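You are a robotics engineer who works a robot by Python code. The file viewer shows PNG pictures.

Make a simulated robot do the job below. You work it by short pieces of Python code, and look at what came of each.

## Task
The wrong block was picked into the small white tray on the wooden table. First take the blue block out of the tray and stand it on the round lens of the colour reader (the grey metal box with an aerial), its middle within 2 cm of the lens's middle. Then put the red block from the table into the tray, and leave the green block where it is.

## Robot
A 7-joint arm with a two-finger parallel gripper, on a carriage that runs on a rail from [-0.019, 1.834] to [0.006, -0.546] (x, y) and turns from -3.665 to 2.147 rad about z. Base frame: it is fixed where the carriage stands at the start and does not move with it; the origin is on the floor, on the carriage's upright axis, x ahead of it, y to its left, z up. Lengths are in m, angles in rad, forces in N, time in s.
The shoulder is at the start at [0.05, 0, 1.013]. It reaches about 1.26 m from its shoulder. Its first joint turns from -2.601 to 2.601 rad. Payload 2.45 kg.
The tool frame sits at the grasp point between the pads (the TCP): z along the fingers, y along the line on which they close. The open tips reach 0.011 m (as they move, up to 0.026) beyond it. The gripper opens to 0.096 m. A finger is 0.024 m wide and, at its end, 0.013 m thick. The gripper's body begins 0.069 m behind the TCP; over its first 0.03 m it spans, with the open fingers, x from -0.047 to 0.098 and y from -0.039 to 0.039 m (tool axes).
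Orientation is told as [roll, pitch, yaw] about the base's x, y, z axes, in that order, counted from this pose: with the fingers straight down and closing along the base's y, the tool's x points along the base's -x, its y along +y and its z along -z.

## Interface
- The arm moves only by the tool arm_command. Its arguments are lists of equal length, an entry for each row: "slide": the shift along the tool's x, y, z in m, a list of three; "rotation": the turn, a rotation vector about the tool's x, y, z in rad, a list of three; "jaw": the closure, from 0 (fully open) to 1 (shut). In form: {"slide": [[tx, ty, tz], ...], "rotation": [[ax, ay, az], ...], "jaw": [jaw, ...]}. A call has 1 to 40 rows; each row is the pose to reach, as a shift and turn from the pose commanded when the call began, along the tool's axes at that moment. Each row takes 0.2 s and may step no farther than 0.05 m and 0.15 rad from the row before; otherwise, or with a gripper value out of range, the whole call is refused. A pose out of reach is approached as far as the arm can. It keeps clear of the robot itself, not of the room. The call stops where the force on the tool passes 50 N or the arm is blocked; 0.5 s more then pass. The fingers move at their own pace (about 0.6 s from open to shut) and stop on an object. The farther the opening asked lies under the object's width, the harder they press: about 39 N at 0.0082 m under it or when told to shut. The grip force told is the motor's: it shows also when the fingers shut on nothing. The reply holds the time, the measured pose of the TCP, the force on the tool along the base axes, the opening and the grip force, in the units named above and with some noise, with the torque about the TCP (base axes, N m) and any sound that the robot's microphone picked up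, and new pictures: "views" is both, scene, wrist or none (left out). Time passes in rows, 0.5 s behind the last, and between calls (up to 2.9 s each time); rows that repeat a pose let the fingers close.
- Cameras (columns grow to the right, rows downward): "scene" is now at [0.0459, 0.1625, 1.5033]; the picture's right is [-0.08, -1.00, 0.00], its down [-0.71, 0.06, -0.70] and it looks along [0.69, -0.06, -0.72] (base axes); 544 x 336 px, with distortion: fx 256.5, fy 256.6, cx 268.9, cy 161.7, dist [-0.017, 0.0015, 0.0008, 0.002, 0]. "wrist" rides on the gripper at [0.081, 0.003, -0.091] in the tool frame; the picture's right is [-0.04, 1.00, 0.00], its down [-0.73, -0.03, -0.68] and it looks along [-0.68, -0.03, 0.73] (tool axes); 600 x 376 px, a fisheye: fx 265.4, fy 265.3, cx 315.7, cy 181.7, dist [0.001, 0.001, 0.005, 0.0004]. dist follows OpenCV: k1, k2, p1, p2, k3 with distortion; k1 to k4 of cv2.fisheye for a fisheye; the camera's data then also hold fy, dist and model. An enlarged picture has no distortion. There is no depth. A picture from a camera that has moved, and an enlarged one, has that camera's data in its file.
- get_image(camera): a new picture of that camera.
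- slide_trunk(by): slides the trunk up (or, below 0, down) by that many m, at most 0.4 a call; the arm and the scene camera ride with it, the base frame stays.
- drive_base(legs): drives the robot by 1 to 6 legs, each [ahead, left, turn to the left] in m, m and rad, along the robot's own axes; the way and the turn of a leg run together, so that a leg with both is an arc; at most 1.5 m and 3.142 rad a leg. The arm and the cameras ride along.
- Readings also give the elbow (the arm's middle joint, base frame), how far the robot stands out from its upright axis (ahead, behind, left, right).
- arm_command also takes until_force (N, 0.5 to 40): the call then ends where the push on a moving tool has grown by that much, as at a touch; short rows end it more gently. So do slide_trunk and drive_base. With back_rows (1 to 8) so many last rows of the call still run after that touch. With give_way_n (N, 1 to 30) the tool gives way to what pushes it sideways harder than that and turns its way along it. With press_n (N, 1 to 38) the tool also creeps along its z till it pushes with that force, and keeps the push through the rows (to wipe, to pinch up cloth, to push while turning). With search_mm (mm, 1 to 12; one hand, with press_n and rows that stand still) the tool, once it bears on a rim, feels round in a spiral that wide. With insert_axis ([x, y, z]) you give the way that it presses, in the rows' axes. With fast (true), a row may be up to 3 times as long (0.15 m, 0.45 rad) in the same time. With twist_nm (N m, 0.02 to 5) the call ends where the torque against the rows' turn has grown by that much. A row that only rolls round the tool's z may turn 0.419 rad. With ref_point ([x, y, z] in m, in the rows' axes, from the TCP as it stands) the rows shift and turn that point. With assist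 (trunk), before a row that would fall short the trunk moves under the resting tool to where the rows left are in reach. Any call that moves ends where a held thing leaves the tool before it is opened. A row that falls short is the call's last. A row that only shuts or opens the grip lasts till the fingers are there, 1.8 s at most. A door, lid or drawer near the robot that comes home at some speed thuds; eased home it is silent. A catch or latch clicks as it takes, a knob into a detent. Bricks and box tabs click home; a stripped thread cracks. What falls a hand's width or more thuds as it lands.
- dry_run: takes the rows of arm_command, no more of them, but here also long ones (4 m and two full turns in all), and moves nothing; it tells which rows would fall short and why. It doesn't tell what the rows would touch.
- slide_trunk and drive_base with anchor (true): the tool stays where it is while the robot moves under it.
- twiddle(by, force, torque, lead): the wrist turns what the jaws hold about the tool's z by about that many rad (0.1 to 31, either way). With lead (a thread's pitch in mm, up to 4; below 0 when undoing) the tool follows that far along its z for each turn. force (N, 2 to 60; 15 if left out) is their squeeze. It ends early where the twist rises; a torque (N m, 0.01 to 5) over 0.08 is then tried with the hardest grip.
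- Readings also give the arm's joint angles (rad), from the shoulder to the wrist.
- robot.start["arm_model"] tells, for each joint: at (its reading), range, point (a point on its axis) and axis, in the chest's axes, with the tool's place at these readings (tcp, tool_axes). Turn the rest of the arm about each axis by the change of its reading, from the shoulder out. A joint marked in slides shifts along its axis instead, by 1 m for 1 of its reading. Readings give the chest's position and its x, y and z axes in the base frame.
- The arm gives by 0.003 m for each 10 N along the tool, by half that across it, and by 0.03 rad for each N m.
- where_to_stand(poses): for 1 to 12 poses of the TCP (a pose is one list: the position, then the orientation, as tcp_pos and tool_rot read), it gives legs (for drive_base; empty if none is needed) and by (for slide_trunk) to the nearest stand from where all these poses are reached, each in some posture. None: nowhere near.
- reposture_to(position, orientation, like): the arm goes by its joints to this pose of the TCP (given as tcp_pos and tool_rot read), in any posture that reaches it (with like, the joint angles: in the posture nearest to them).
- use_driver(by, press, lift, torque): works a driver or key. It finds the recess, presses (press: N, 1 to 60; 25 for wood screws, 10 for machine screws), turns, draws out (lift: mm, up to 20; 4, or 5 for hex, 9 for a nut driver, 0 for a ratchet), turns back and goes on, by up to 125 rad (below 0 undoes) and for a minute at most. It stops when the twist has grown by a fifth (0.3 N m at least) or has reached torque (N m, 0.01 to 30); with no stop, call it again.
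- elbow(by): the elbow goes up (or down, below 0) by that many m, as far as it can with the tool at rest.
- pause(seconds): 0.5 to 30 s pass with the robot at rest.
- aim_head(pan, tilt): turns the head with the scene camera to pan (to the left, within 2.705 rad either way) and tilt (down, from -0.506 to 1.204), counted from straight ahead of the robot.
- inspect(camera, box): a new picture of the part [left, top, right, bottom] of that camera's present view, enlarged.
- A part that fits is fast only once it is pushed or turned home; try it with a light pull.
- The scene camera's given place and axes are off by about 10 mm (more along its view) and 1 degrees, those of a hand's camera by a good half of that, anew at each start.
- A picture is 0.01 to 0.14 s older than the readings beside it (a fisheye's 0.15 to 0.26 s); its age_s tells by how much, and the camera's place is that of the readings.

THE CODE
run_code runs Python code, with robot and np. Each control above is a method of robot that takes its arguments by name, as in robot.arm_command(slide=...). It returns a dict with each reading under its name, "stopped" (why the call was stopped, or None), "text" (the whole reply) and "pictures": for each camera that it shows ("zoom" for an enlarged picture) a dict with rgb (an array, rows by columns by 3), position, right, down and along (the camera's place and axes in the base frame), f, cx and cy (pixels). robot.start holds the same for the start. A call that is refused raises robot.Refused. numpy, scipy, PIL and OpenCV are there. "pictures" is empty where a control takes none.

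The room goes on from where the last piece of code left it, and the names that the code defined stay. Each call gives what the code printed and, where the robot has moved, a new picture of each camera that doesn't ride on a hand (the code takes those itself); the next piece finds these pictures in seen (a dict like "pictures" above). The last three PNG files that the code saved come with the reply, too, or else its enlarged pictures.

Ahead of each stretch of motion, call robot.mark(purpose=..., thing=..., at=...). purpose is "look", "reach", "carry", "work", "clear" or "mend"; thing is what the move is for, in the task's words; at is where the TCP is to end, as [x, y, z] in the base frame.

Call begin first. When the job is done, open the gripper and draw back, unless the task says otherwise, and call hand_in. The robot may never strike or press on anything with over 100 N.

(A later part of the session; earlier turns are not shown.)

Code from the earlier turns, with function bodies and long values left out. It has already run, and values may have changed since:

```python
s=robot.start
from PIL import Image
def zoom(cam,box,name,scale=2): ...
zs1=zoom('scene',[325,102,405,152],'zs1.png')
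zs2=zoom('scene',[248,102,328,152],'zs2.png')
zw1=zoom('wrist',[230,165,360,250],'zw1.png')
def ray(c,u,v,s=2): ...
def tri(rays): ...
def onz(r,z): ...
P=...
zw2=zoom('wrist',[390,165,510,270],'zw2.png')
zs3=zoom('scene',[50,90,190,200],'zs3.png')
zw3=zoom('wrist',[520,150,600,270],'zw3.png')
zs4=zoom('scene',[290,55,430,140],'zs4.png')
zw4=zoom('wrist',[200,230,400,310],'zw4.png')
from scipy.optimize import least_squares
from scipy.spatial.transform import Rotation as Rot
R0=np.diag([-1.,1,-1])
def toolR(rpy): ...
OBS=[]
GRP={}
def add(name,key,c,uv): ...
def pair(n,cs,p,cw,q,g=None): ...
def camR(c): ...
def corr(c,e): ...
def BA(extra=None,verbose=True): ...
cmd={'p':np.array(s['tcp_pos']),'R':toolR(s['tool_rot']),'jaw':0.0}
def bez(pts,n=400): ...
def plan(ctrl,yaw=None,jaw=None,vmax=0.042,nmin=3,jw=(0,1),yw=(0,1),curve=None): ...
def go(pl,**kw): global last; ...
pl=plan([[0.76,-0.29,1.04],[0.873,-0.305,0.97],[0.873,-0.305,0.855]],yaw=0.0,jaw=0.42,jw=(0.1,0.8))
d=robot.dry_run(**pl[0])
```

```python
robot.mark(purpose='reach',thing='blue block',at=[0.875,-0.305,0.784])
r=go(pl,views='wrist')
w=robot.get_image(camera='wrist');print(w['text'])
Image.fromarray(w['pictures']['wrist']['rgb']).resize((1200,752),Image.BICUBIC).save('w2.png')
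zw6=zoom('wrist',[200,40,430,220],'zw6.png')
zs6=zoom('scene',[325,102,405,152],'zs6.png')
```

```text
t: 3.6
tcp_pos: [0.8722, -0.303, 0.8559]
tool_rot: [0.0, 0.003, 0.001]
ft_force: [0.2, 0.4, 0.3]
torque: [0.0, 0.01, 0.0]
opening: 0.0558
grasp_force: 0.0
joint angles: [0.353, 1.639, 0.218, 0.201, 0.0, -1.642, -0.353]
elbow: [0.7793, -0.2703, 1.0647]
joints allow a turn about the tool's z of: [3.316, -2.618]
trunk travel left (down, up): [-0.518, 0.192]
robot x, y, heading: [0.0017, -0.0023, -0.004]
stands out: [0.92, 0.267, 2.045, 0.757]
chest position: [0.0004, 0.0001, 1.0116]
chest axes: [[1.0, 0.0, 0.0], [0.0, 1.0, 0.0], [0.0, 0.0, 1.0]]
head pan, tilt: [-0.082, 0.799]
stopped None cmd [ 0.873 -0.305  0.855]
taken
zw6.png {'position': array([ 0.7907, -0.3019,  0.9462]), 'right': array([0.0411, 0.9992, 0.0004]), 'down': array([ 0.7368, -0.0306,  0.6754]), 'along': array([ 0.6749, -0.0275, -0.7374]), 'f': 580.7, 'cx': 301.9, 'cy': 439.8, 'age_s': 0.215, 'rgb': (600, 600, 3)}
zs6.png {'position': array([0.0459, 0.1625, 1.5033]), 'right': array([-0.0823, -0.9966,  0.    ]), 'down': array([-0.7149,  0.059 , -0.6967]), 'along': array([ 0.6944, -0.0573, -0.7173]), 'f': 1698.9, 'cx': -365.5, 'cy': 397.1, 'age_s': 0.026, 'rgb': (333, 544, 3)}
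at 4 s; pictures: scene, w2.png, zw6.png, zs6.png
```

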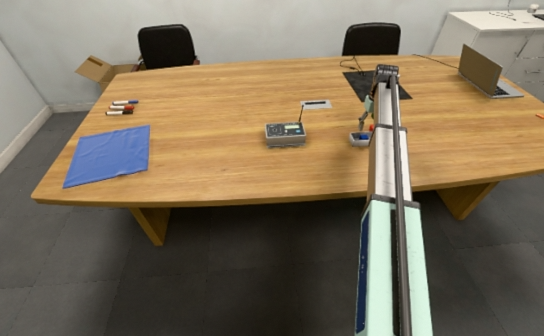

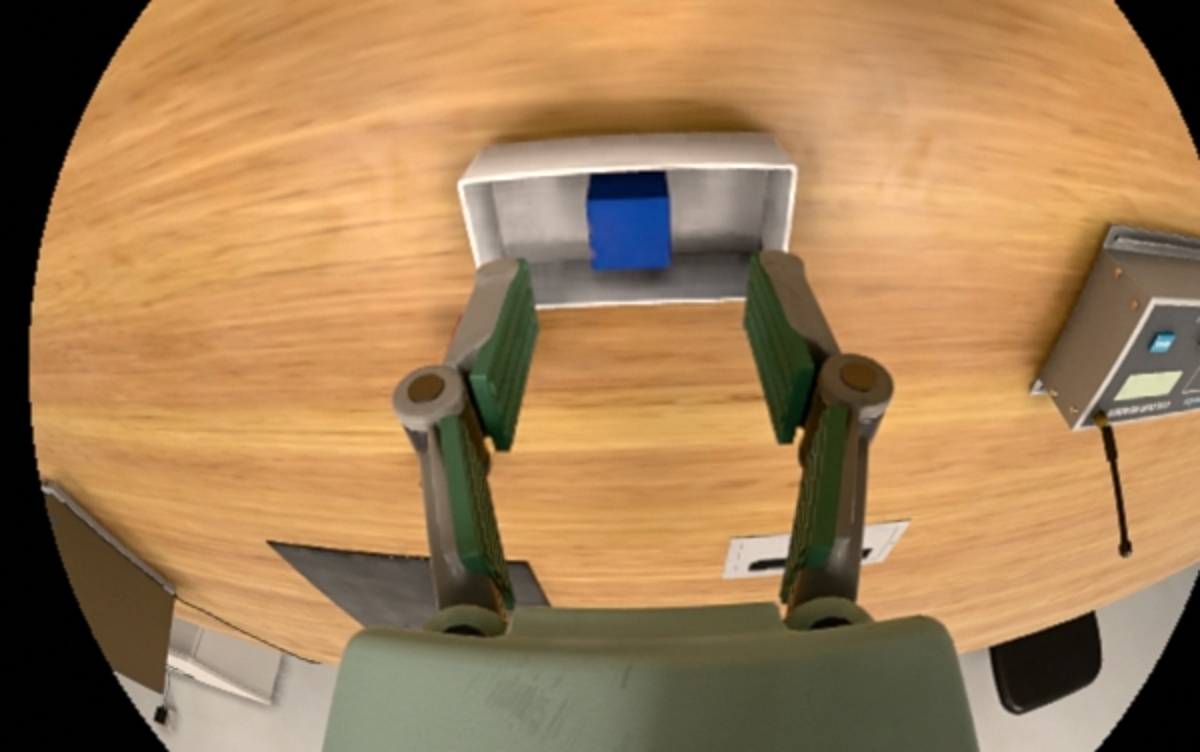

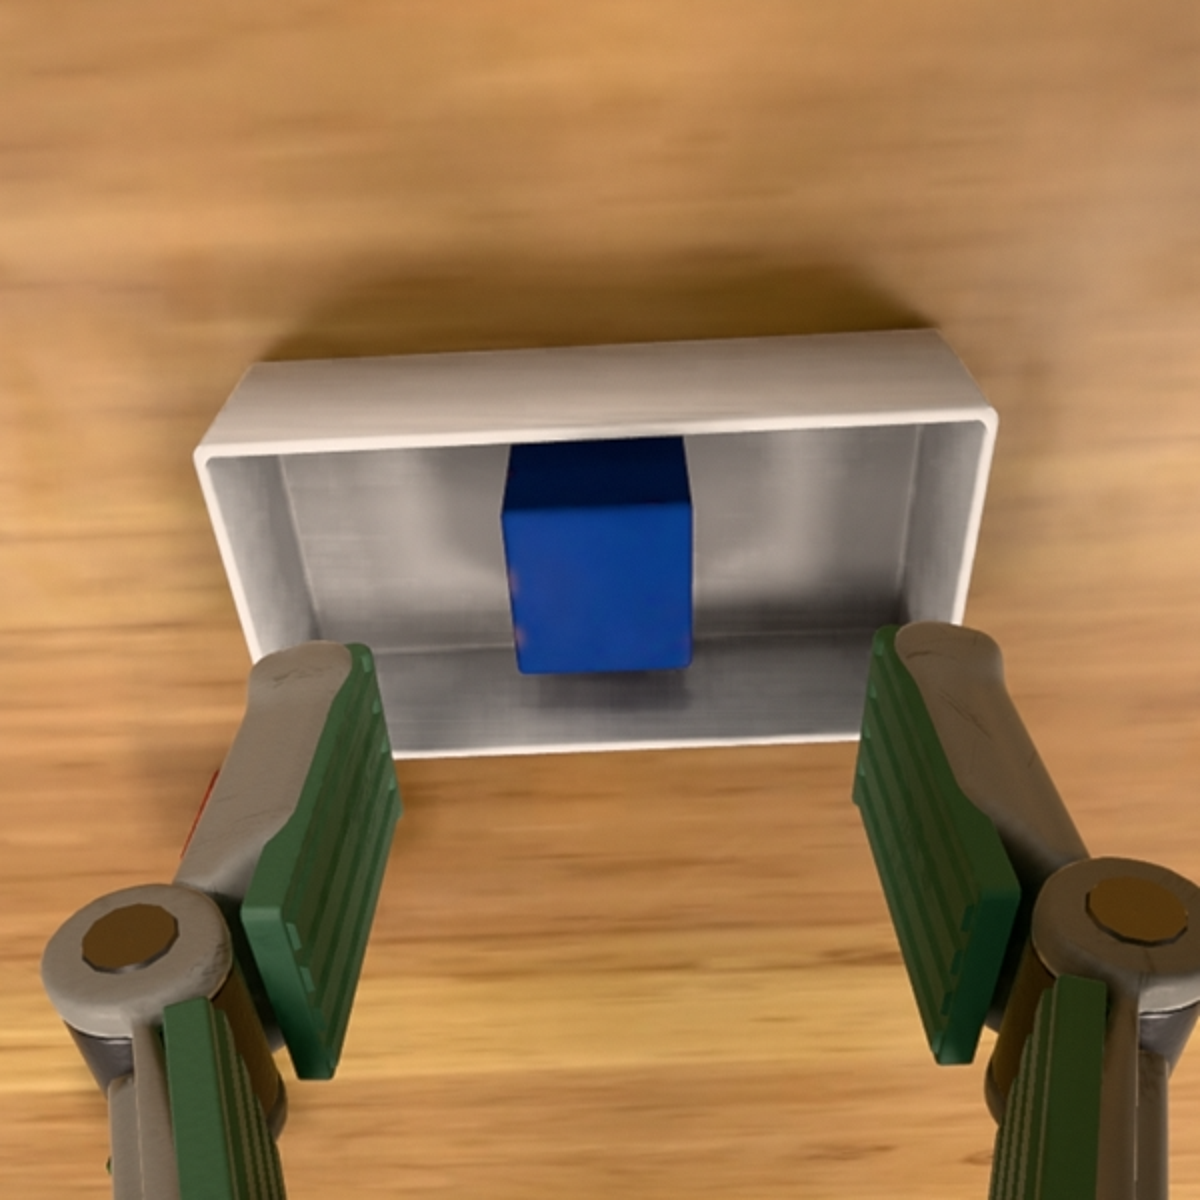

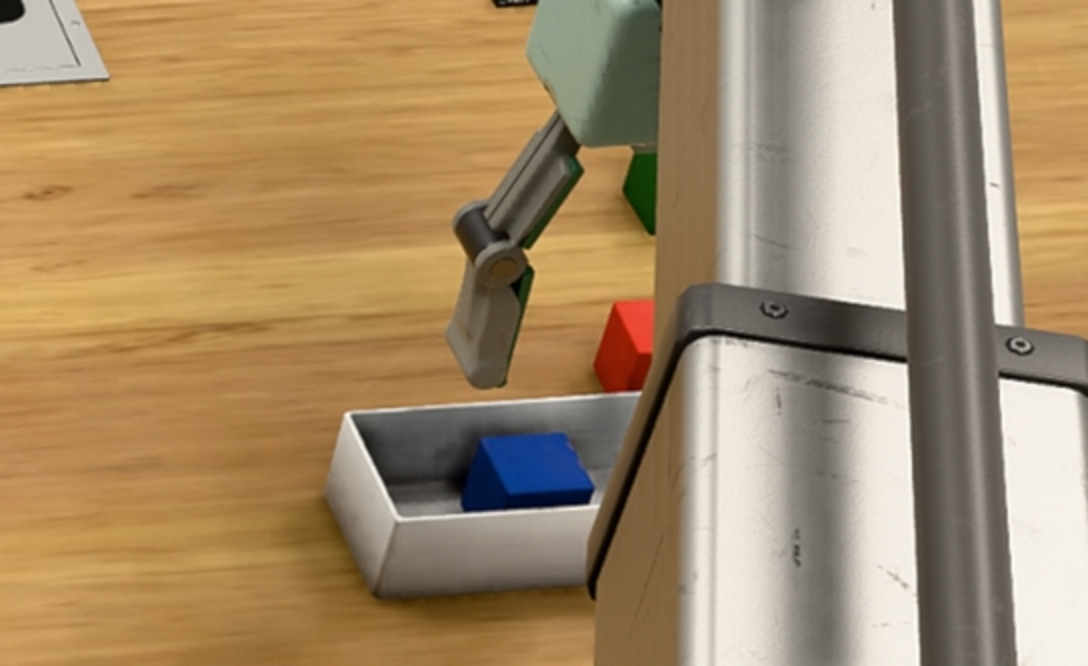

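```python
zw7=zoom('wrist',[510,105,600,230],'zw7.png')
zw8=zoom('wrist',[340,225,470,300],'zw8.png')
zw9=zoom('wrist',[520,180,600,290],'zw9.png')
```

```text
zw7.png {'position': array([ 0.7907, -0.3019,  0.9462]), 'right': array([0.0411, 0.9992, 0.0004]), 'down': array([ 0.7368, -0.0306,  0.6754]), 'along': array([ 0.6749, -0.0275, -0.7374]), 'f': 611.4, 'cx': -548.8, 'cy': 360.2, 'age_s': 0.215, 'rgb': (600, 600, 3)}
zw8.png {'position': array([ 0.7907, -0.3019,  0.9462]), 'right': array([0.0411, 0.9992, 0.0004]), 'down': array([ 0.7368, -0.0306,  0.6754]), 'along': array([ 0.6749, -0.0275, -0.7374]), 'f': 969.0, 'cx': -90.0, 'cy': -44.8, 'age_s': 0.215, 'rgb': (600, 600, 3)}
zw9.png {'position': array([ 0.7907, -0.3019,  0.9462]), 'right': array([0.0411, 0.9992, 0.0004]), 'down': array([ 0.7368, -0.0306,  0.6754]), 'along': array([ 0.6749, -0.0275, -0.7374]), 'f': 278.4, 'cx': 2.8, 'cy': 2.8, 'age_s': 0.215, 'rgb': (600, 600, 3)}
at 4 s; pictures: zw7.png, zw8.png, zw9.png
```

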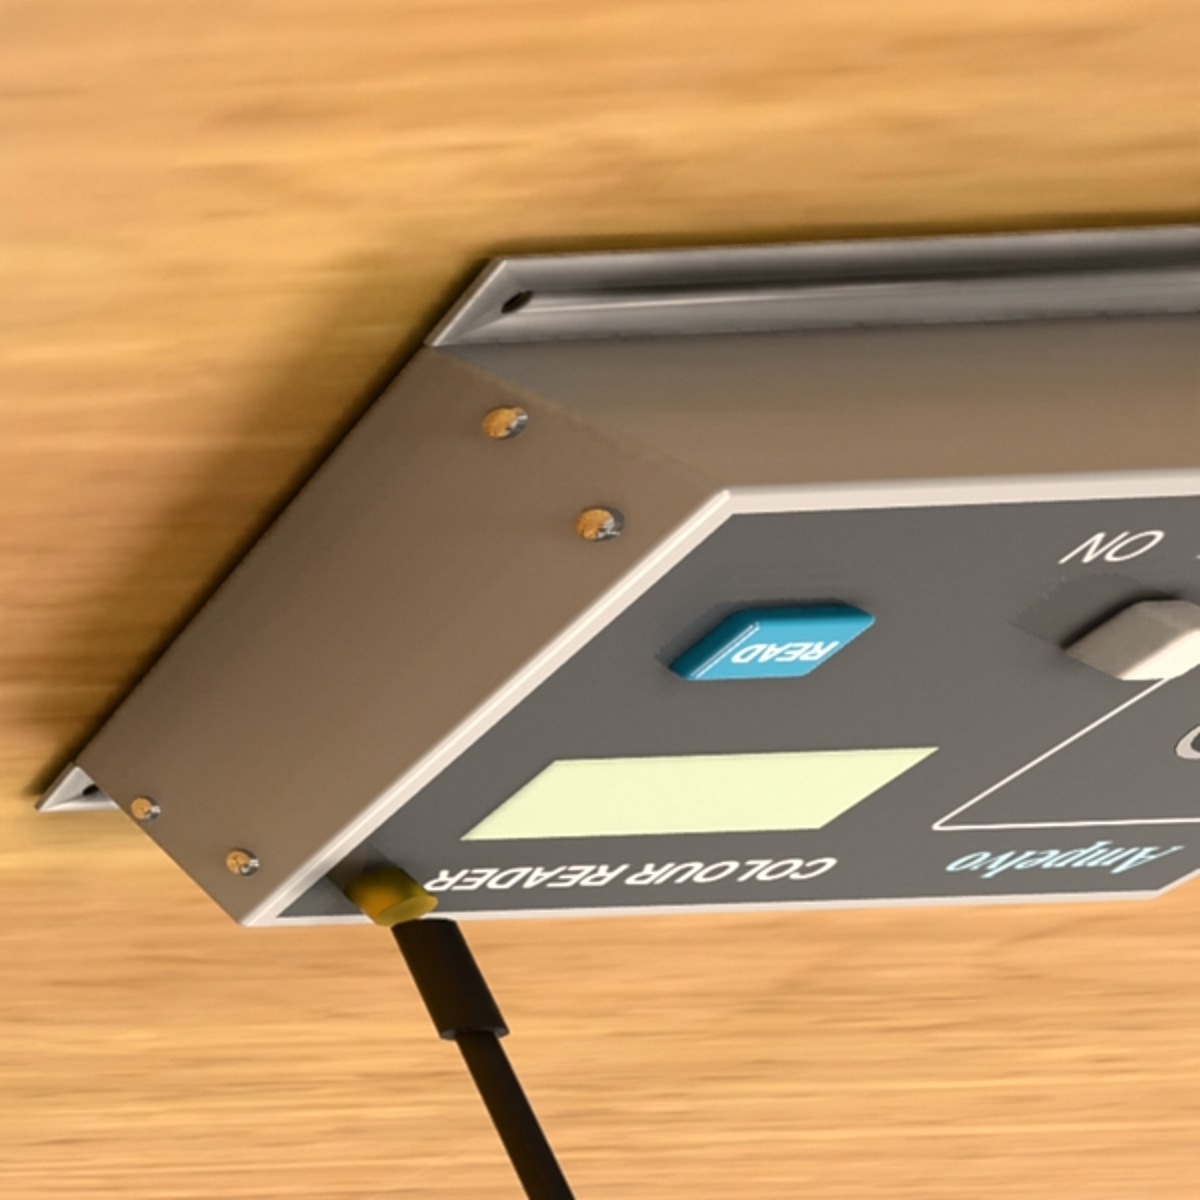

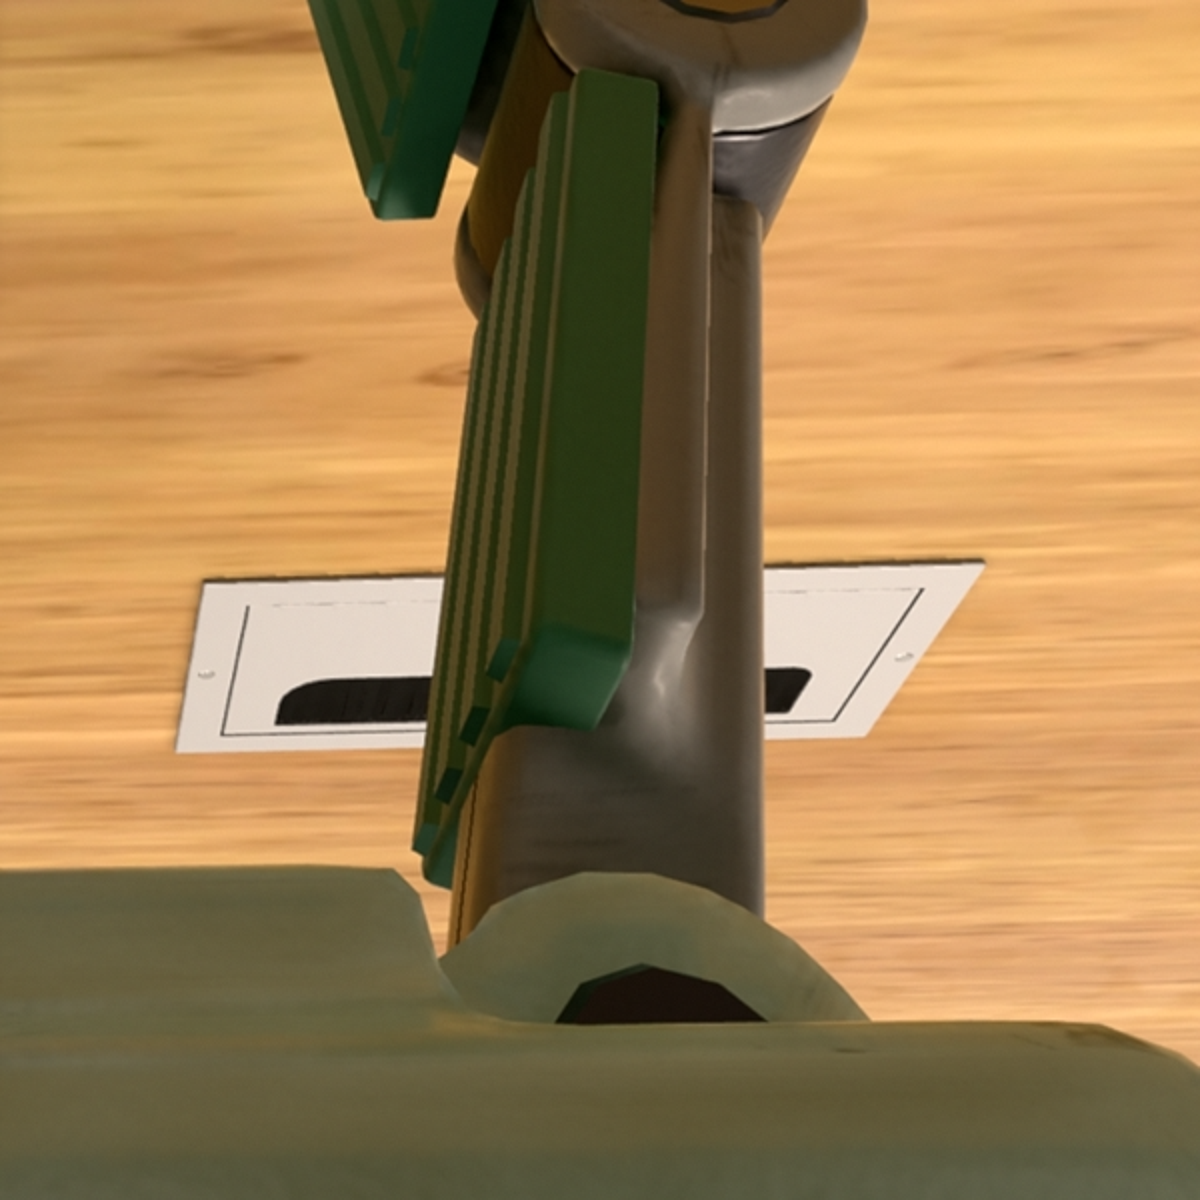

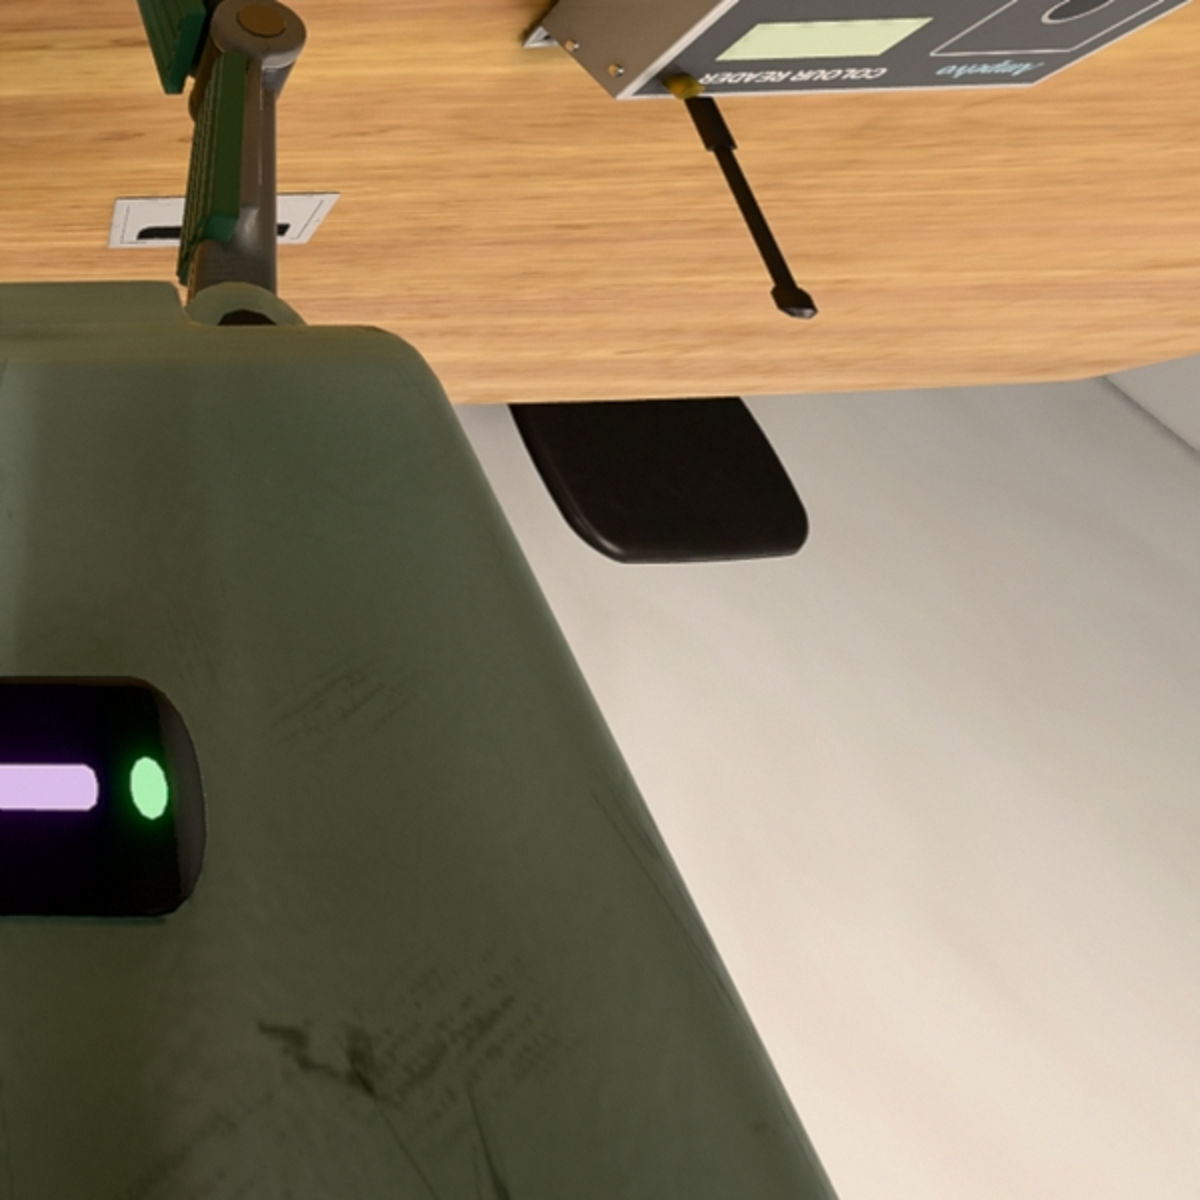

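```python
for n,p in [('blue0',(693,667)),('blue1',(519,674)),('blue2',(501,511)),('blue3',(692,502)),('tray2',(196,451)),('tray3',(996,409)),('traybot0',(251,364)),('traybot1',(938,328)),('kn2',(1137,908))]: add(n,'w2',zw6,p)
add('kn2','s',zs6,(503,267))
for n,p in [('rFR',(244,924)),('rNR',(724,491)),('rFL',(1156,897)),('dFR',(463,840)),('dNR',(555,761)),('dNL',(938,747)),('dFL',(820,827)),('rhole2',(517,301)),('sqFR',(935,827))]: add(n,'w2',zw7,p)
for n,p in [('dNL',(508,355)),('dFL',(501,318)),('rhole2',(753,565)),('sqFR',(440,320))]: add(n,'s',zs2,p)
for n in ['dNL','dFL','sqFR']:GRP[n]=('R',.0005,.0005)
for n,p in [('plate0',(204,581)),('pl1',(176,752)),('pl2',(866,736))]: add(n,'w2',zw8,p)
add('ant','w2',zw9,(797,304))
E,G,X=BA()
def cray(c,key,u,v):
    p,R=corr(c,E[key]);d=R@np.array([((u+.5)/2-.5-c['cx'])/c['f'],((v+.5)/2-.5-c['cy'])/c['f'],1]);return p,d/np.linalg.norm(d)
print('switch base',onz(cray(zs2,'s',508,415),G['R']),onz(cray(zs2,'s',533,413),G['R']))
print('switch top',tri([cray(zs2,'s',529,377),cray(zw7,'w2',1120,680)]))
print('tip',tri([cray(zs6,'s',506,384),cray(zw6,'w2',878,628)]))
for uv in [(370,645),(878,628),(402,812),(853,800)]:
    print(onz(cray(zw6,'w2',*uv),0.8559-0.024))
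```

```text
cost 14.984542045489615 107
{'s': array([-0.005 , -0.0038,  0.0023,  0.0074, -0.0126,  0.0074]), 'w': array([-0.0017, -0.0014, -0.0008, -0.0009, -0.0006,  0.0003]), 'w2': array([-0.0015, -0.0016, -0.0008, -0.0005, -0.0001,  0.0002])} {'R': np.float64(0.7962134330099556), 'T': np.float64(0.746580872075377), 'blue': np.float64(0.7771229447638635), 'red': np.float64(0.7741982248775165), 'tray': np.float64(0.7812777074348995)} {'R': np.float64(0.004561961927471548), 'T': np.float64(0.004671186365107813), 'blue': np.float64(0.004614887015057769), 'red': np.float64(0.004757645489444704), 'tray': np.float64(0.004581036394601059)}
ant [ 0.9988 -0.0477  0.8762] [0.0046 0.0035 0.0045]
blue0 [ 0.8952 -0.2928  0.7772] [0.0044 0.0033 0.0046]
blue1 [ 0.8954 -0.3221  0.7771] [0.0044 0.0034 0.0046]
blue2 [ 0.8665 -0.3222  0.7771] [0.0044 0.0033 0.0046]
blue3 [ 0.8662 -0.2931  0.7771] [0.0044 0.0033 0.0046]
cloth0 [1.1028 0.6812 0.7502] [0.0069 0.0057 0.0049]
cloth1 [0.7927 0.6155 0.7502] [0.0056 0.005  0.0048]
dFL [0.9655 0.0339 0.7968] [0.0047 0.0035 0.0046]
dFR [ 0.966 -0.028  0.797] [0.0046 0.0034 0.0046]
dNL [0.9457 0.0339 0.7967] [0.0047 0.0035 0.0046]
dNR [ 0.9463 -0.028   0.7968] [0.0046 0.0034 0.0046]
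green0 [ 1.0687 -0.4133  0.7742] [0.0052 0.0037 0.0048]
green1 [ 1.0685 -0.4419  0.7742] [0.0052 0.0038 0.0048]
green2 [ 1.0399 -0.4415  0.7742] [0.0051 0.0037 0.0048]
green3 [ 1.0408 -0.4129  0.7742] [0.0051 0.0037 0.0048]
greenbot0 [ 1.0395 -0.4413  0.7466] [0.005  0.0037 0.0048]
greenbot1 [ 1.0392 -0.4131  0.7466] [0.005  0.0037 0.0048]
kn2 [ 0.8561 -0.2628  0.8778] [0.0044 0.0033 0.0045]
knot [0.8146 0.5736 0.7465] [0.0055 0.0048 0.0047]
knot2 [ 1.0859 -0.199   0.7467] [0.005  0.0036 0.0047]
knuckle [ 0.561  -0.1972  1.1061] [0.0042 0.0031 0.0044]
lens [0.9422 0.0811 0.7962] [0.005  0.0035 0.0046]
mat1 [ 1.5377 -0.399   0.7486] [0.0069 0.0045 0.0048]
pl1 [ 1.2348 -0.24    0.7484] [0.0056 0.0038 0.0048]
pl2 [ 1.2331 -0.0842  0.7484] [0.0055 0.0038 0.0047]
plate0 [ 1.1573 -0.2405  0.748 ] [0.0052 0.0037 0.0047]
plate1 [ 1.1911 -0.4067  0.7485] [0.0054 0.0039 0.0048]
rFL [0.99  0.121 0.796] [0.0049 0.0036 0.0046]
rFR [ 0.9911 -0.0482  0.796 ] [0.0047 0.0035 0.0046]
rNL [0.8916 0.1202 0.7961] [0.0048 0.0035 0.0046]
rNR [ 0.8927 -0.049   0.7961] [0.0045 0.0034 0.0046]
red0 [ 0.9665 -0.3653  0.7742] [0.0049 0.0035 0.0048]
red1 [ 0.965  -0.3943  0.7742] [0.0049 0.0036 0.0048]
red2 [ 0.9364 -0.3923  0.7742] [0.0048 0.0035 0.0048]
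red3 [ 0.9379 -0.3634  0.7742] [0.0048 0.0035 0.0048]
rhole [0.8842 0.1129 0.7501] [0.0049 0.0035 0.0048]
rhole2 [ 0.8848 -0.0416  0.751 ] [0.0046 0.0034 0.0046]
sqFR [0.9663 0.0545 0.7968] [0.0047 0.0035 0.0046]
tray0 [ 0.9073 -0.2507  0.7813] [0.0046 0.0034 0.0046]
tray1 [ 0.9089 -0.3647  0.7812] [0.0046 0.0035 0.0046]
tray2 [ 0.8537 -0.3645  0.7813] [0.0044 0.0034 0.0046]
tray3 [ 0.8524 -0.2509  0.7813] [0.0044 0.0033 0.0046]
traybot0 [ 0.8531 -0.3641  0.7474] [0.0044 0.0034 0.0047]
traybot1 [ 0.8522 -0.2518  0.7473] [0.0044 0.0033 0.0046]
[('knot2', 's', np.float64(2.3)), ('knot2', 'w', np.float64(2.0))]
switch base [0.915  0.0377 0.7962] [0.9152 0.0295 0.7962]
switch top (array([0.9243, 0.0299, 0.804 ]), [np.float64(5.29887316514631e-05), np.float64(5.298873165175474e-05)])
tip (array([ 0.857 , -0.2755,  0.8313]), [np.float64(4.031079215459341e-05), np.float64(4.031079215451863e-05)])
[ 0.8564 -0.3324  0.8319]
[ 0.8566 -0.2757  0.8319]
[ 0.8805 -0.3326  0.8319]
[ 0.8809 -0.2759  0.8319]
at 4 s; pictures: none, as the robot has not moved
```

```python
OFF=np.array([0.0036,0.0012,0.0005])
def addgrip(pl,j,n=1):
    for _ in range(n):
        pl[0]['slide'].append(pl[0]['slide'][-1]);pl[0]['rotation'].append(pl[0]['rotation'][-1]);pl[0]['jaw'].append(j)
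    pl[1]['jaw']=j;return pl
robot.mark(purpose='reach',thing='blue block',at=[0.885,-0.3072,0.7815])
pl=addgrip(plan([[0.885,-0.3072,0.84],[0.885,-0.3072,0.82],[0.885,-0.3072,0.7815]],nmin=6),0.79)
r=go(pl)
zw10=zoom('wrist',[200,60,430,240],'zw10.png')
zs10=zoom('scene',[325,102,405,152],'zs10.png')
```

```text
t: 5.9
tcp_pos: [0.8857, -0.3077, 0.7815]
tool_rot: [0.0, 0.003, 0.001]
ft_force: [-1.0, 0.0, 0.1]
torque: [0.01, 0.0, -0.01]
opening: 0.029
grasp_force: 30.9
joint angles: [0.353, 1.555, 0.223, 0.208, 0.0, -1.559, -0.351]
elbow: [0.794, -0.2692, 1.0008]
joints allow a turn about the tool's z of: [3.316, -2.618]
trunk travel left (down, up): [-0.518, 0.192]
robot x, y, heading: [0.0017, -0.0023, -0.004]
stands out: [0.934, 0.267, 2.045, 0.757]
chest position: [0.0004, 0.0001, 1.0116]
chest axes: [[1.0, 0.0, 0.0], [0.0, 1.0, 0.0], [0.0, 0.0, 1.0]]
head pan, tilt: [-0.082, 0.799]
stopped None cmd [ 0.885  -0.3072  0.7815]
zw10.png {'position': array([ 0.8041, -0.306 ,  0.8737]), 'right': array([0.0406, 0.9992, 0.0015]), 'down': array([ 0.7367, -0.0309,  0.6756]), 'along': array([ 0.675 , -0.0262, -0.7373]), 'f': 598.6, 'cx': 302.0, 'cy': 387.1, 'age_s': 0.223, 'rgb': (600, 600, 3)}
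zs10.png {'position': array([0.0459, 0.1625, 1.5033]), 'right': array([-0.0823, -0.9966,  0.    ]), 'down': array([-0.7149,  0.059 , -0.6967]), 'along': array([ 0.6944, -0.0573, -0.7173]), 'f': 1698.9, 'cx': -365.5, 'cy': 397.1, 'age_s': 0.035, 'rgb': (333, 544, 3)}
at 6 s; pictures: scene, zw10.png, zs10.png
```

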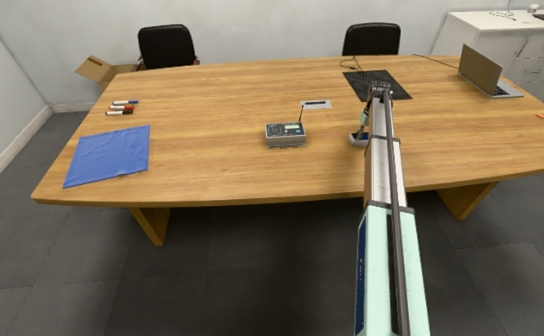

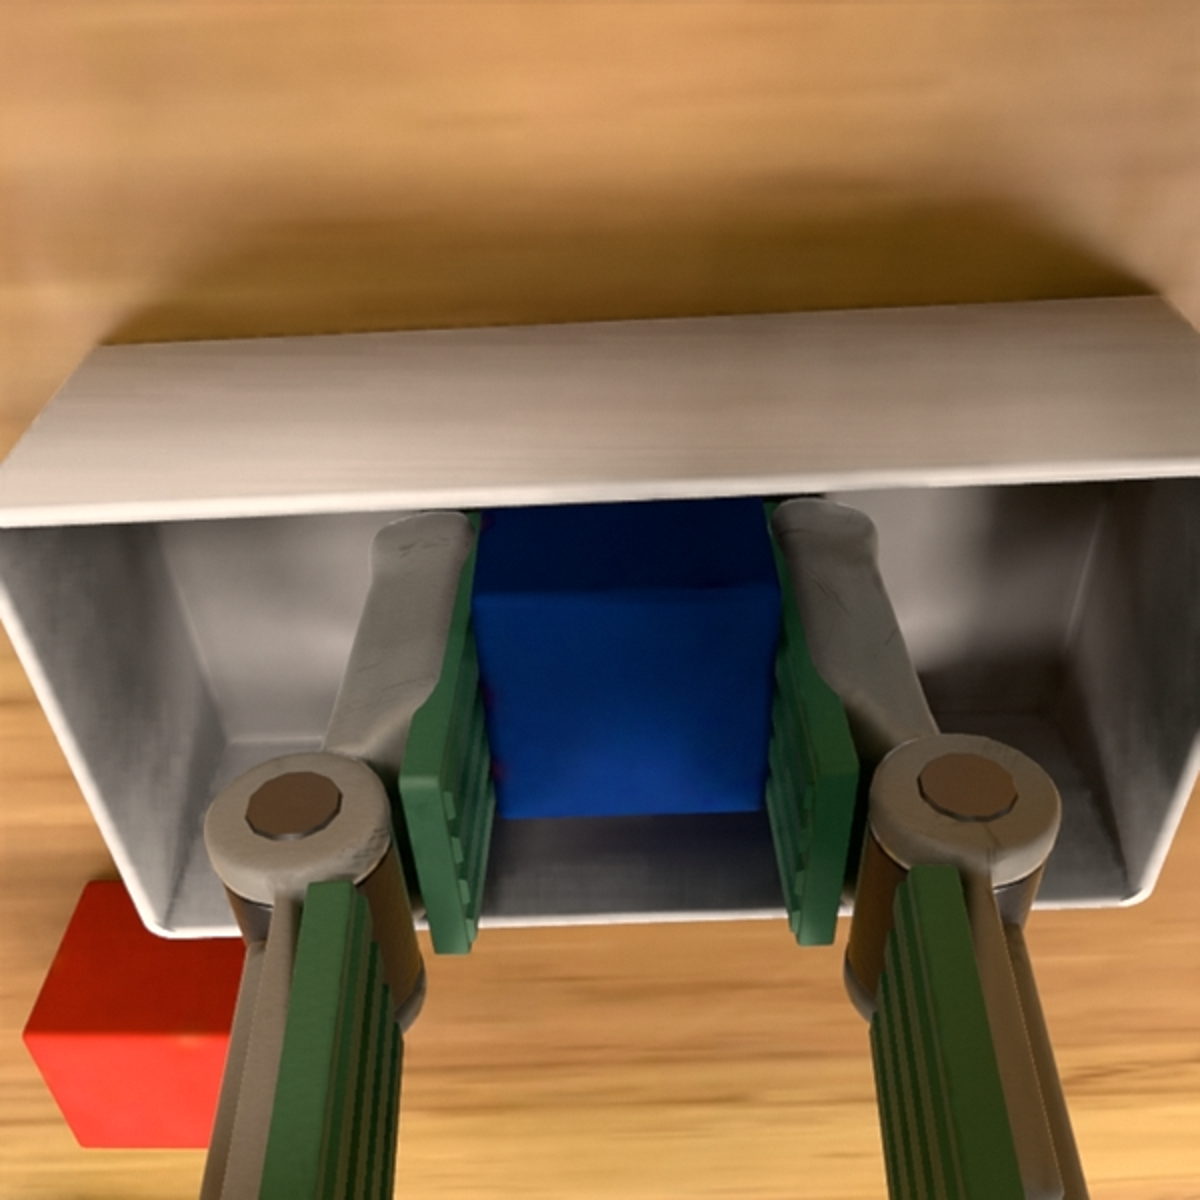

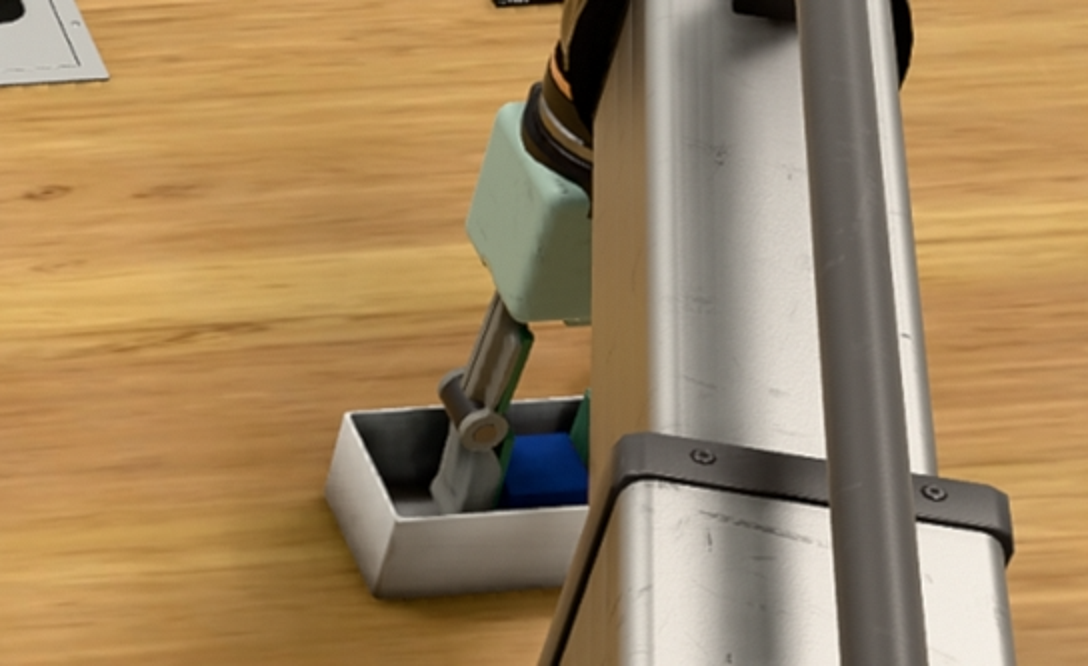

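```python
L=X['lens']+OFF
tx,ty=L[0]+0.001,L[1]
pl=plan([[0.885,-0.3072,0.87],[0.885,-0.3072,0.94],[0.885,-0.2,0.92],[0.93,ty,0.93],[tx,ty,0.91],[tx,ty,0.845]])
print(pl[2]);print(robot.dry_run(**pl[0])['text'])
robot.mark(purpose='carry',thing='blue block',at=[tx,ty,0.830])
r=go(pl)
zw11=zoom('wrist',[200,60,430,240],'zw11.png')
zs11=zoom('scene',[248,102,328,152],'zs11.png')
```

```text
[[ 0.885  -0.3072  0.7857]
 [ 0.885  -0.3071  0.7976]
 [ 0.885  -0.3065  0.8164]
 [ 0.8851 -0.3033  0.8409]
 [ 0.8858 -0.2923  0.8683]
 [ 0.8876 -0.2679  0.8912]
 [ 0.8909 -0.2339  0.9052]
 [ 0.8952 -0.1956  0.9131]
 [ 0.9002 -0.1555  0.9172]
 [ 0.9058 -0.1147  0.9188]
 [ 0.912  -0.0745  0.9184]
 [ 0.9184 -0.0358  0.9163]
 [ 0.9251  0.0004  0.9123]
 [ 0.9319  0.0329  0.9058]
 [ 0.9385  0.0599  0.8954]
 [ 0.9439  0.077   0.8789]
 [ 0.9463  0.0818  0.8611]
 [ 0.9468  0.0823  0.8492]
 [ 0.9468  0.0823  0.845 ]]
every row is in reach
t: 10.2
tcp_pos: [0.9462, 0.0833, 0.8435]
tool_rot: [0.0, 0.003, 0.001]
ft_force: [-0.6, 0.1, -1.0]
torque: [0.03, 0.02, -0.02]
opening: 0.029
grasp_force: 31.3
joint angles: [-0.093, 1.625, 0.229, 0.213, 0.002, -1.627, 0.093]
elbow: [0.8462, 0.075, 1.0516]
joints allow a turn about the tool's z of: [2.793, -2.967]
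trunk travel left (down, up): [-0.518, 0.192]
robot x, y, heading: [0.0017, -0.0023, -0.004]
stands out: [0.994, 0.267, 2.045, 0.757]
chest position: [0.0004, 0.0001, 1.0116]
chest axes: [[1.0, 0.0, 0.0], [0.0, 1.0, 0.0], [0.0, 0.0, 1.0]]
head pan, tilt: [-0.082, 0.799]
stopped None cmd [0.9468 0.0823 0.845 ]
zw11.png {'position': array([0.8642, 0.0846, 0.9358]), 'right': array([0.0425, 0.9991, 0.0001]), 'down': array([ 0.7352, -0.0314,  0.6772]), 'along': array([ 0.6766, -0.0288, -0.7358]), 'f': 598.6, 'cx': 302.0, 'cy': 387.1, 'age_s': 0.221, 'rgb': (600, 600, 3)}
zs11.png {'position': array([0.0459, 0.1625, 1.5033]), 'right': array([-0.0823, -0.9966,  0.    ]), 'down': array([-0.7149,  0.059 , -0.6967]), 'along': array([ 0.6944, -0.0573, -0.7173]), 'f': 1704.7, 'cx': 145.3, 'cy': 397.3, 'age_s': 0.032, 'rgb': (333, 544, 3)}
at 10 s; pictures: scene, zw11.png, zs11.png
```

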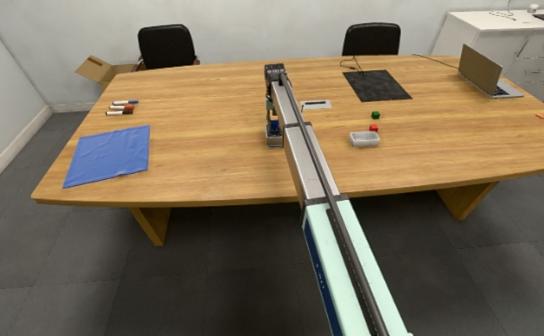

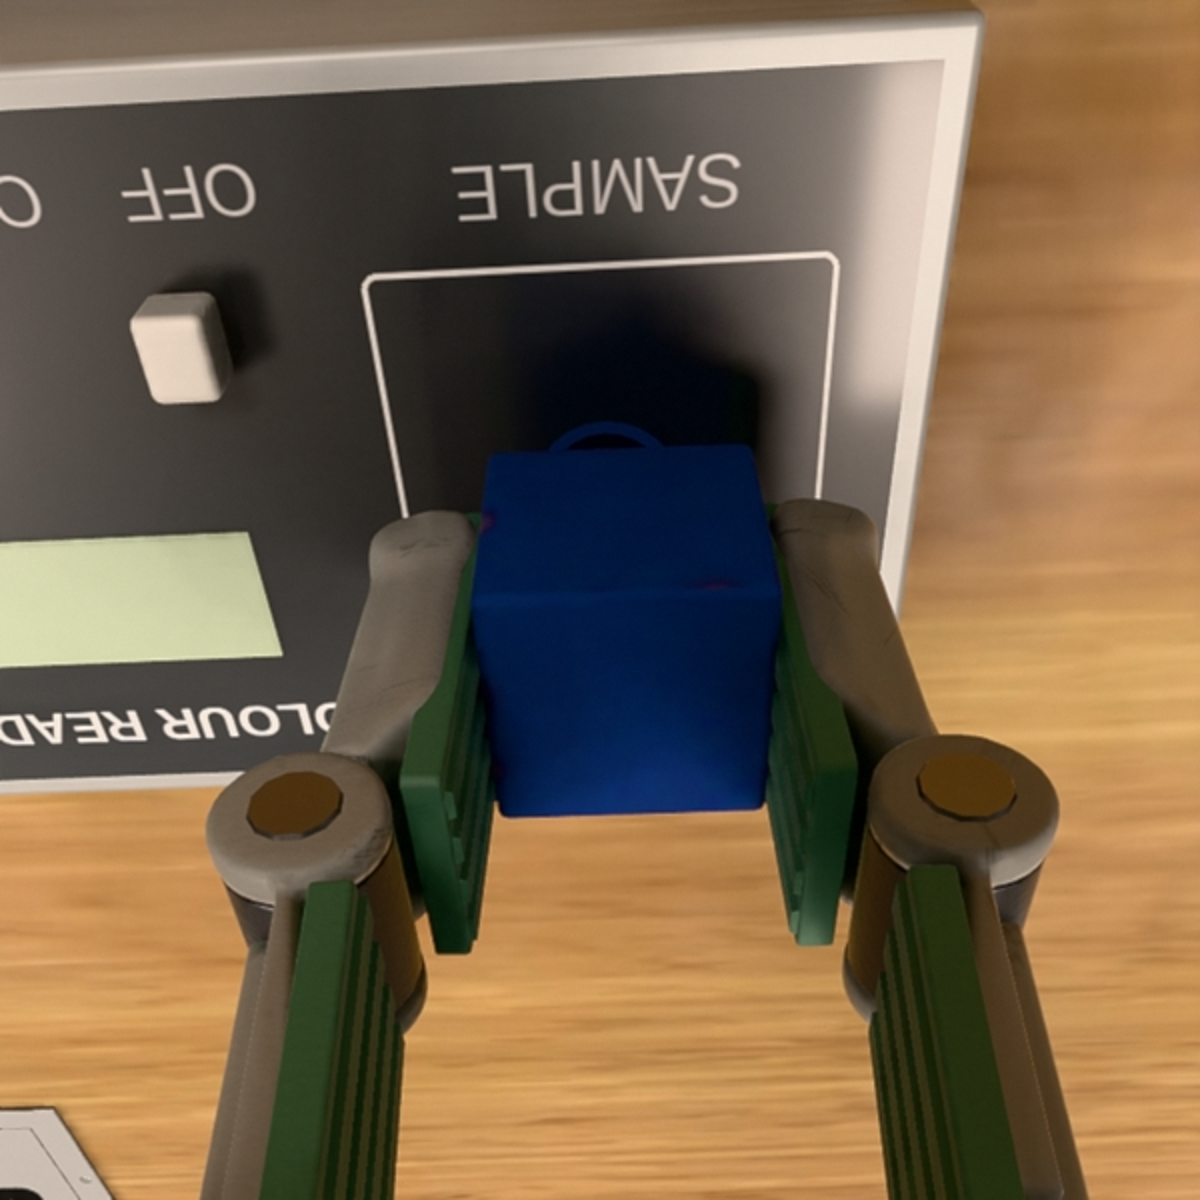

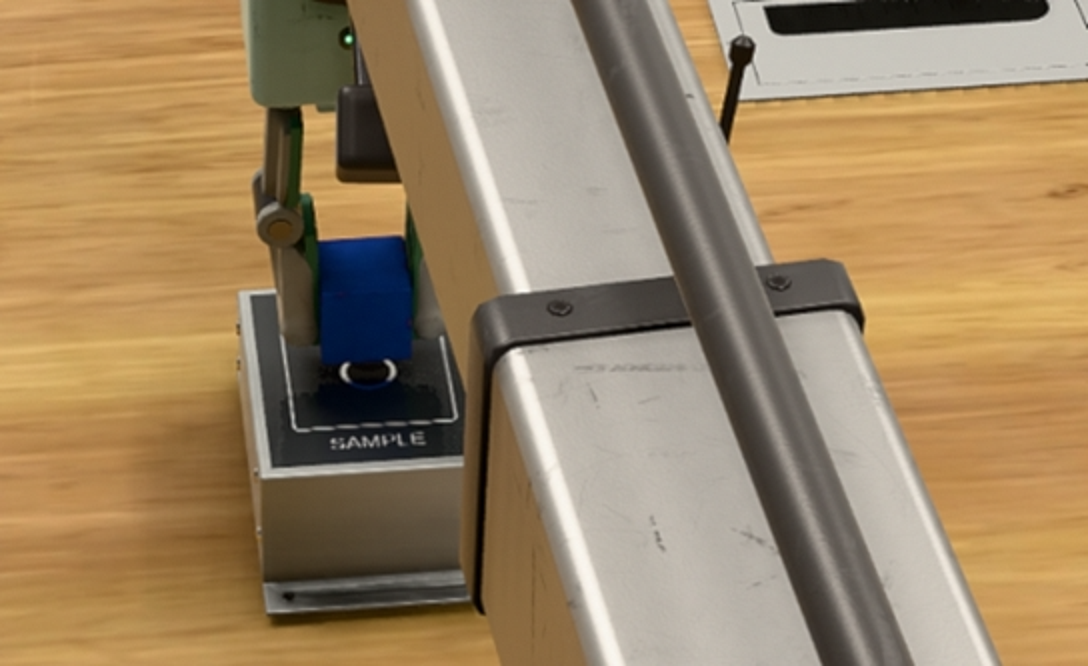

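```python
for n,a,b in [('blk botNL',(323,364),(752,445)),('blk botNR',(411,359),(489,454)),('topFL',(317,241),(765,808)),('topFR',(404,237),(501,817)),('sqNL',(294,431),(838,253)),('sqNR',(458,421),(364,279)),('ring near',(369,389),(604,421))]:
    print(n,tri([cray(zs11,'s',*a),cray(zw11,'w',*b)]))
print(X['lens'])
```

```text
blk botNL (array([0.9269, 0.097 , 0.8124]), [np.float64(0.000354162584131642), np.float64(0.00035416258413173293)])
blk botNR (array([0.9262, 0.068 , 0.813 ]), [np.float64(0.0006600656306246149), np.float64(0.0006600656306246138)])
topFL (array([0.9559, 0.0967, 0.8404]), [np.float64(9.13213985721659e-05), np.float64(9.132139857211729e-05)])
topFR (array([0.9578, 0.0675, 0.8385]), [np.float64(0.0004388859447577413), np.float64(0.00043888594475779323)])
sqNL (array([0.9118, 0.1076, 0.7973]), [np.float64(0.0006231631327204833), np.float64(0.0006231631327204964)])
sqNR (array([0.912 , 0.0541, 0.7976]), [np.float64(0.0005083976263928647), np.float64(0.0005083976263929674)])
ring near (array([0.9303, 0.081 , 0.7981]), [np.float64(0.0009866475900885895), np.float64(0.000986647590088606)])
[0.9422 0.0811 0.7962]
at 10 s; pictures: none, as the robot has not moved
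```

```python
robot.mark(purpose='carry',thing='blue block',at=[0.946,0.0815,0.829])
zs=[0.842,0.838,0.8345,0.832,0.8305,0.829,0.8275,0.826,0.8245]
Pp=np.array([[0.946,0.0815,z] for z in zs])
rows=dict(slide=((Pp-cmd['p'])@cmd['R']).tolist(),rotation=[[0,0,0]]*len(zs),jaw=[cmd['jaw']]*len(zs))
r=go((rows,dict(p=Pp[-1])),until_force=3)
zw12=zoom('wrist',[200,60,430,240],'zw12.png')
zs12=zoom('scene',[248,102,328,152],'zs12.png')
zs13=zoom('scene',[325,102,405,152],'zs13.png')
```

```text
t: 12.4
tcp_pos: [0.9454, 0.0832, 0.8309]
tool_rot: [0.0, 0.003, 0.001]
ft_force: [-0.2, 0.1, 0.1]
torque: [-0.01, 0.02, -0.01]
opening: 0.029
grasp_force: 31.8
joint angles: [-0.091, 1.607, 0.227, 0.213, 0.002, -1.613, 0.093]
elbow: [0.8463, 0.074, 1.0441]
joints allow a turn about the tool's z of: [2.793, -2.967]
trunk travel left (down, up): [-0.518, 0.192]
robot x, y, heading: [0.0017, -0.0023, -0.004]
stands out: [0.993, 0.267, 2.045, 0.757]
chest position: [0.0004, 0.0001, 1.0116]
chest axes: [[1.0, 0.0, 0.0], [0.0, 1.0, 0.0], [0.0, 0.0, 1.0]]
head pan, tilt: [-0.082, 0.799]
stopped in row 9: the force on the tool changed by as much as was asked; the commanded pose now lies on the row's line, as far along as the tool got
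stopped stopped in row 9: the force on the tool changed by as much as was asked; the commanded pose now lies on the row's line, as far along as the tool got cmd [0.946  0.0815 0.8245]
zw12.png {'position': array([0.8635, 0.084 , 0.9208]), 'right': array([0.0414, 0.9992, 0.0012]), 'down': array([ 0.7356, -0.0313,  0.6767]), 'along': array([ 0.6761, -0.027 , -0.7363]), 'f': 598.6, 'cx': 302.0, 'cy': 387.1, 'age_s': 0.197, 'rgb': (600, 600, 3)}
zs12.png {'position': array([0.0458, 0.1625, 1.5032]), 'right': array([-0.0823, -0.9966,  0.    ]), 'down': array([-0.7149,  0.059 , -0.6968]), 'along': array([ 0.6944, -0.0573, -0.7173]), 'f': 1704.7, 'cx': 145.3, 'cy': 397.3, 'age_s': 0.041, 'rgb': (333, 544, 3)}
zs13.png {'position': array([0.0458, 0.1625, 1.5032]), 'right': array([-0.0823, -0.9966,  0.    ]), 'down': array([-0.7149,  0.059 , -0.6968]), 'along': array([ 0.6944, -0.0573, -0.7173]), 'f': 1698.9, 'cx': -365.5, 'cy': 397.1, 'age_s': 0.041, 'rgb': (333, 544, 3)}
at 12 s; pictures: scene, zw12.png, zs12.png, zs13.png
```

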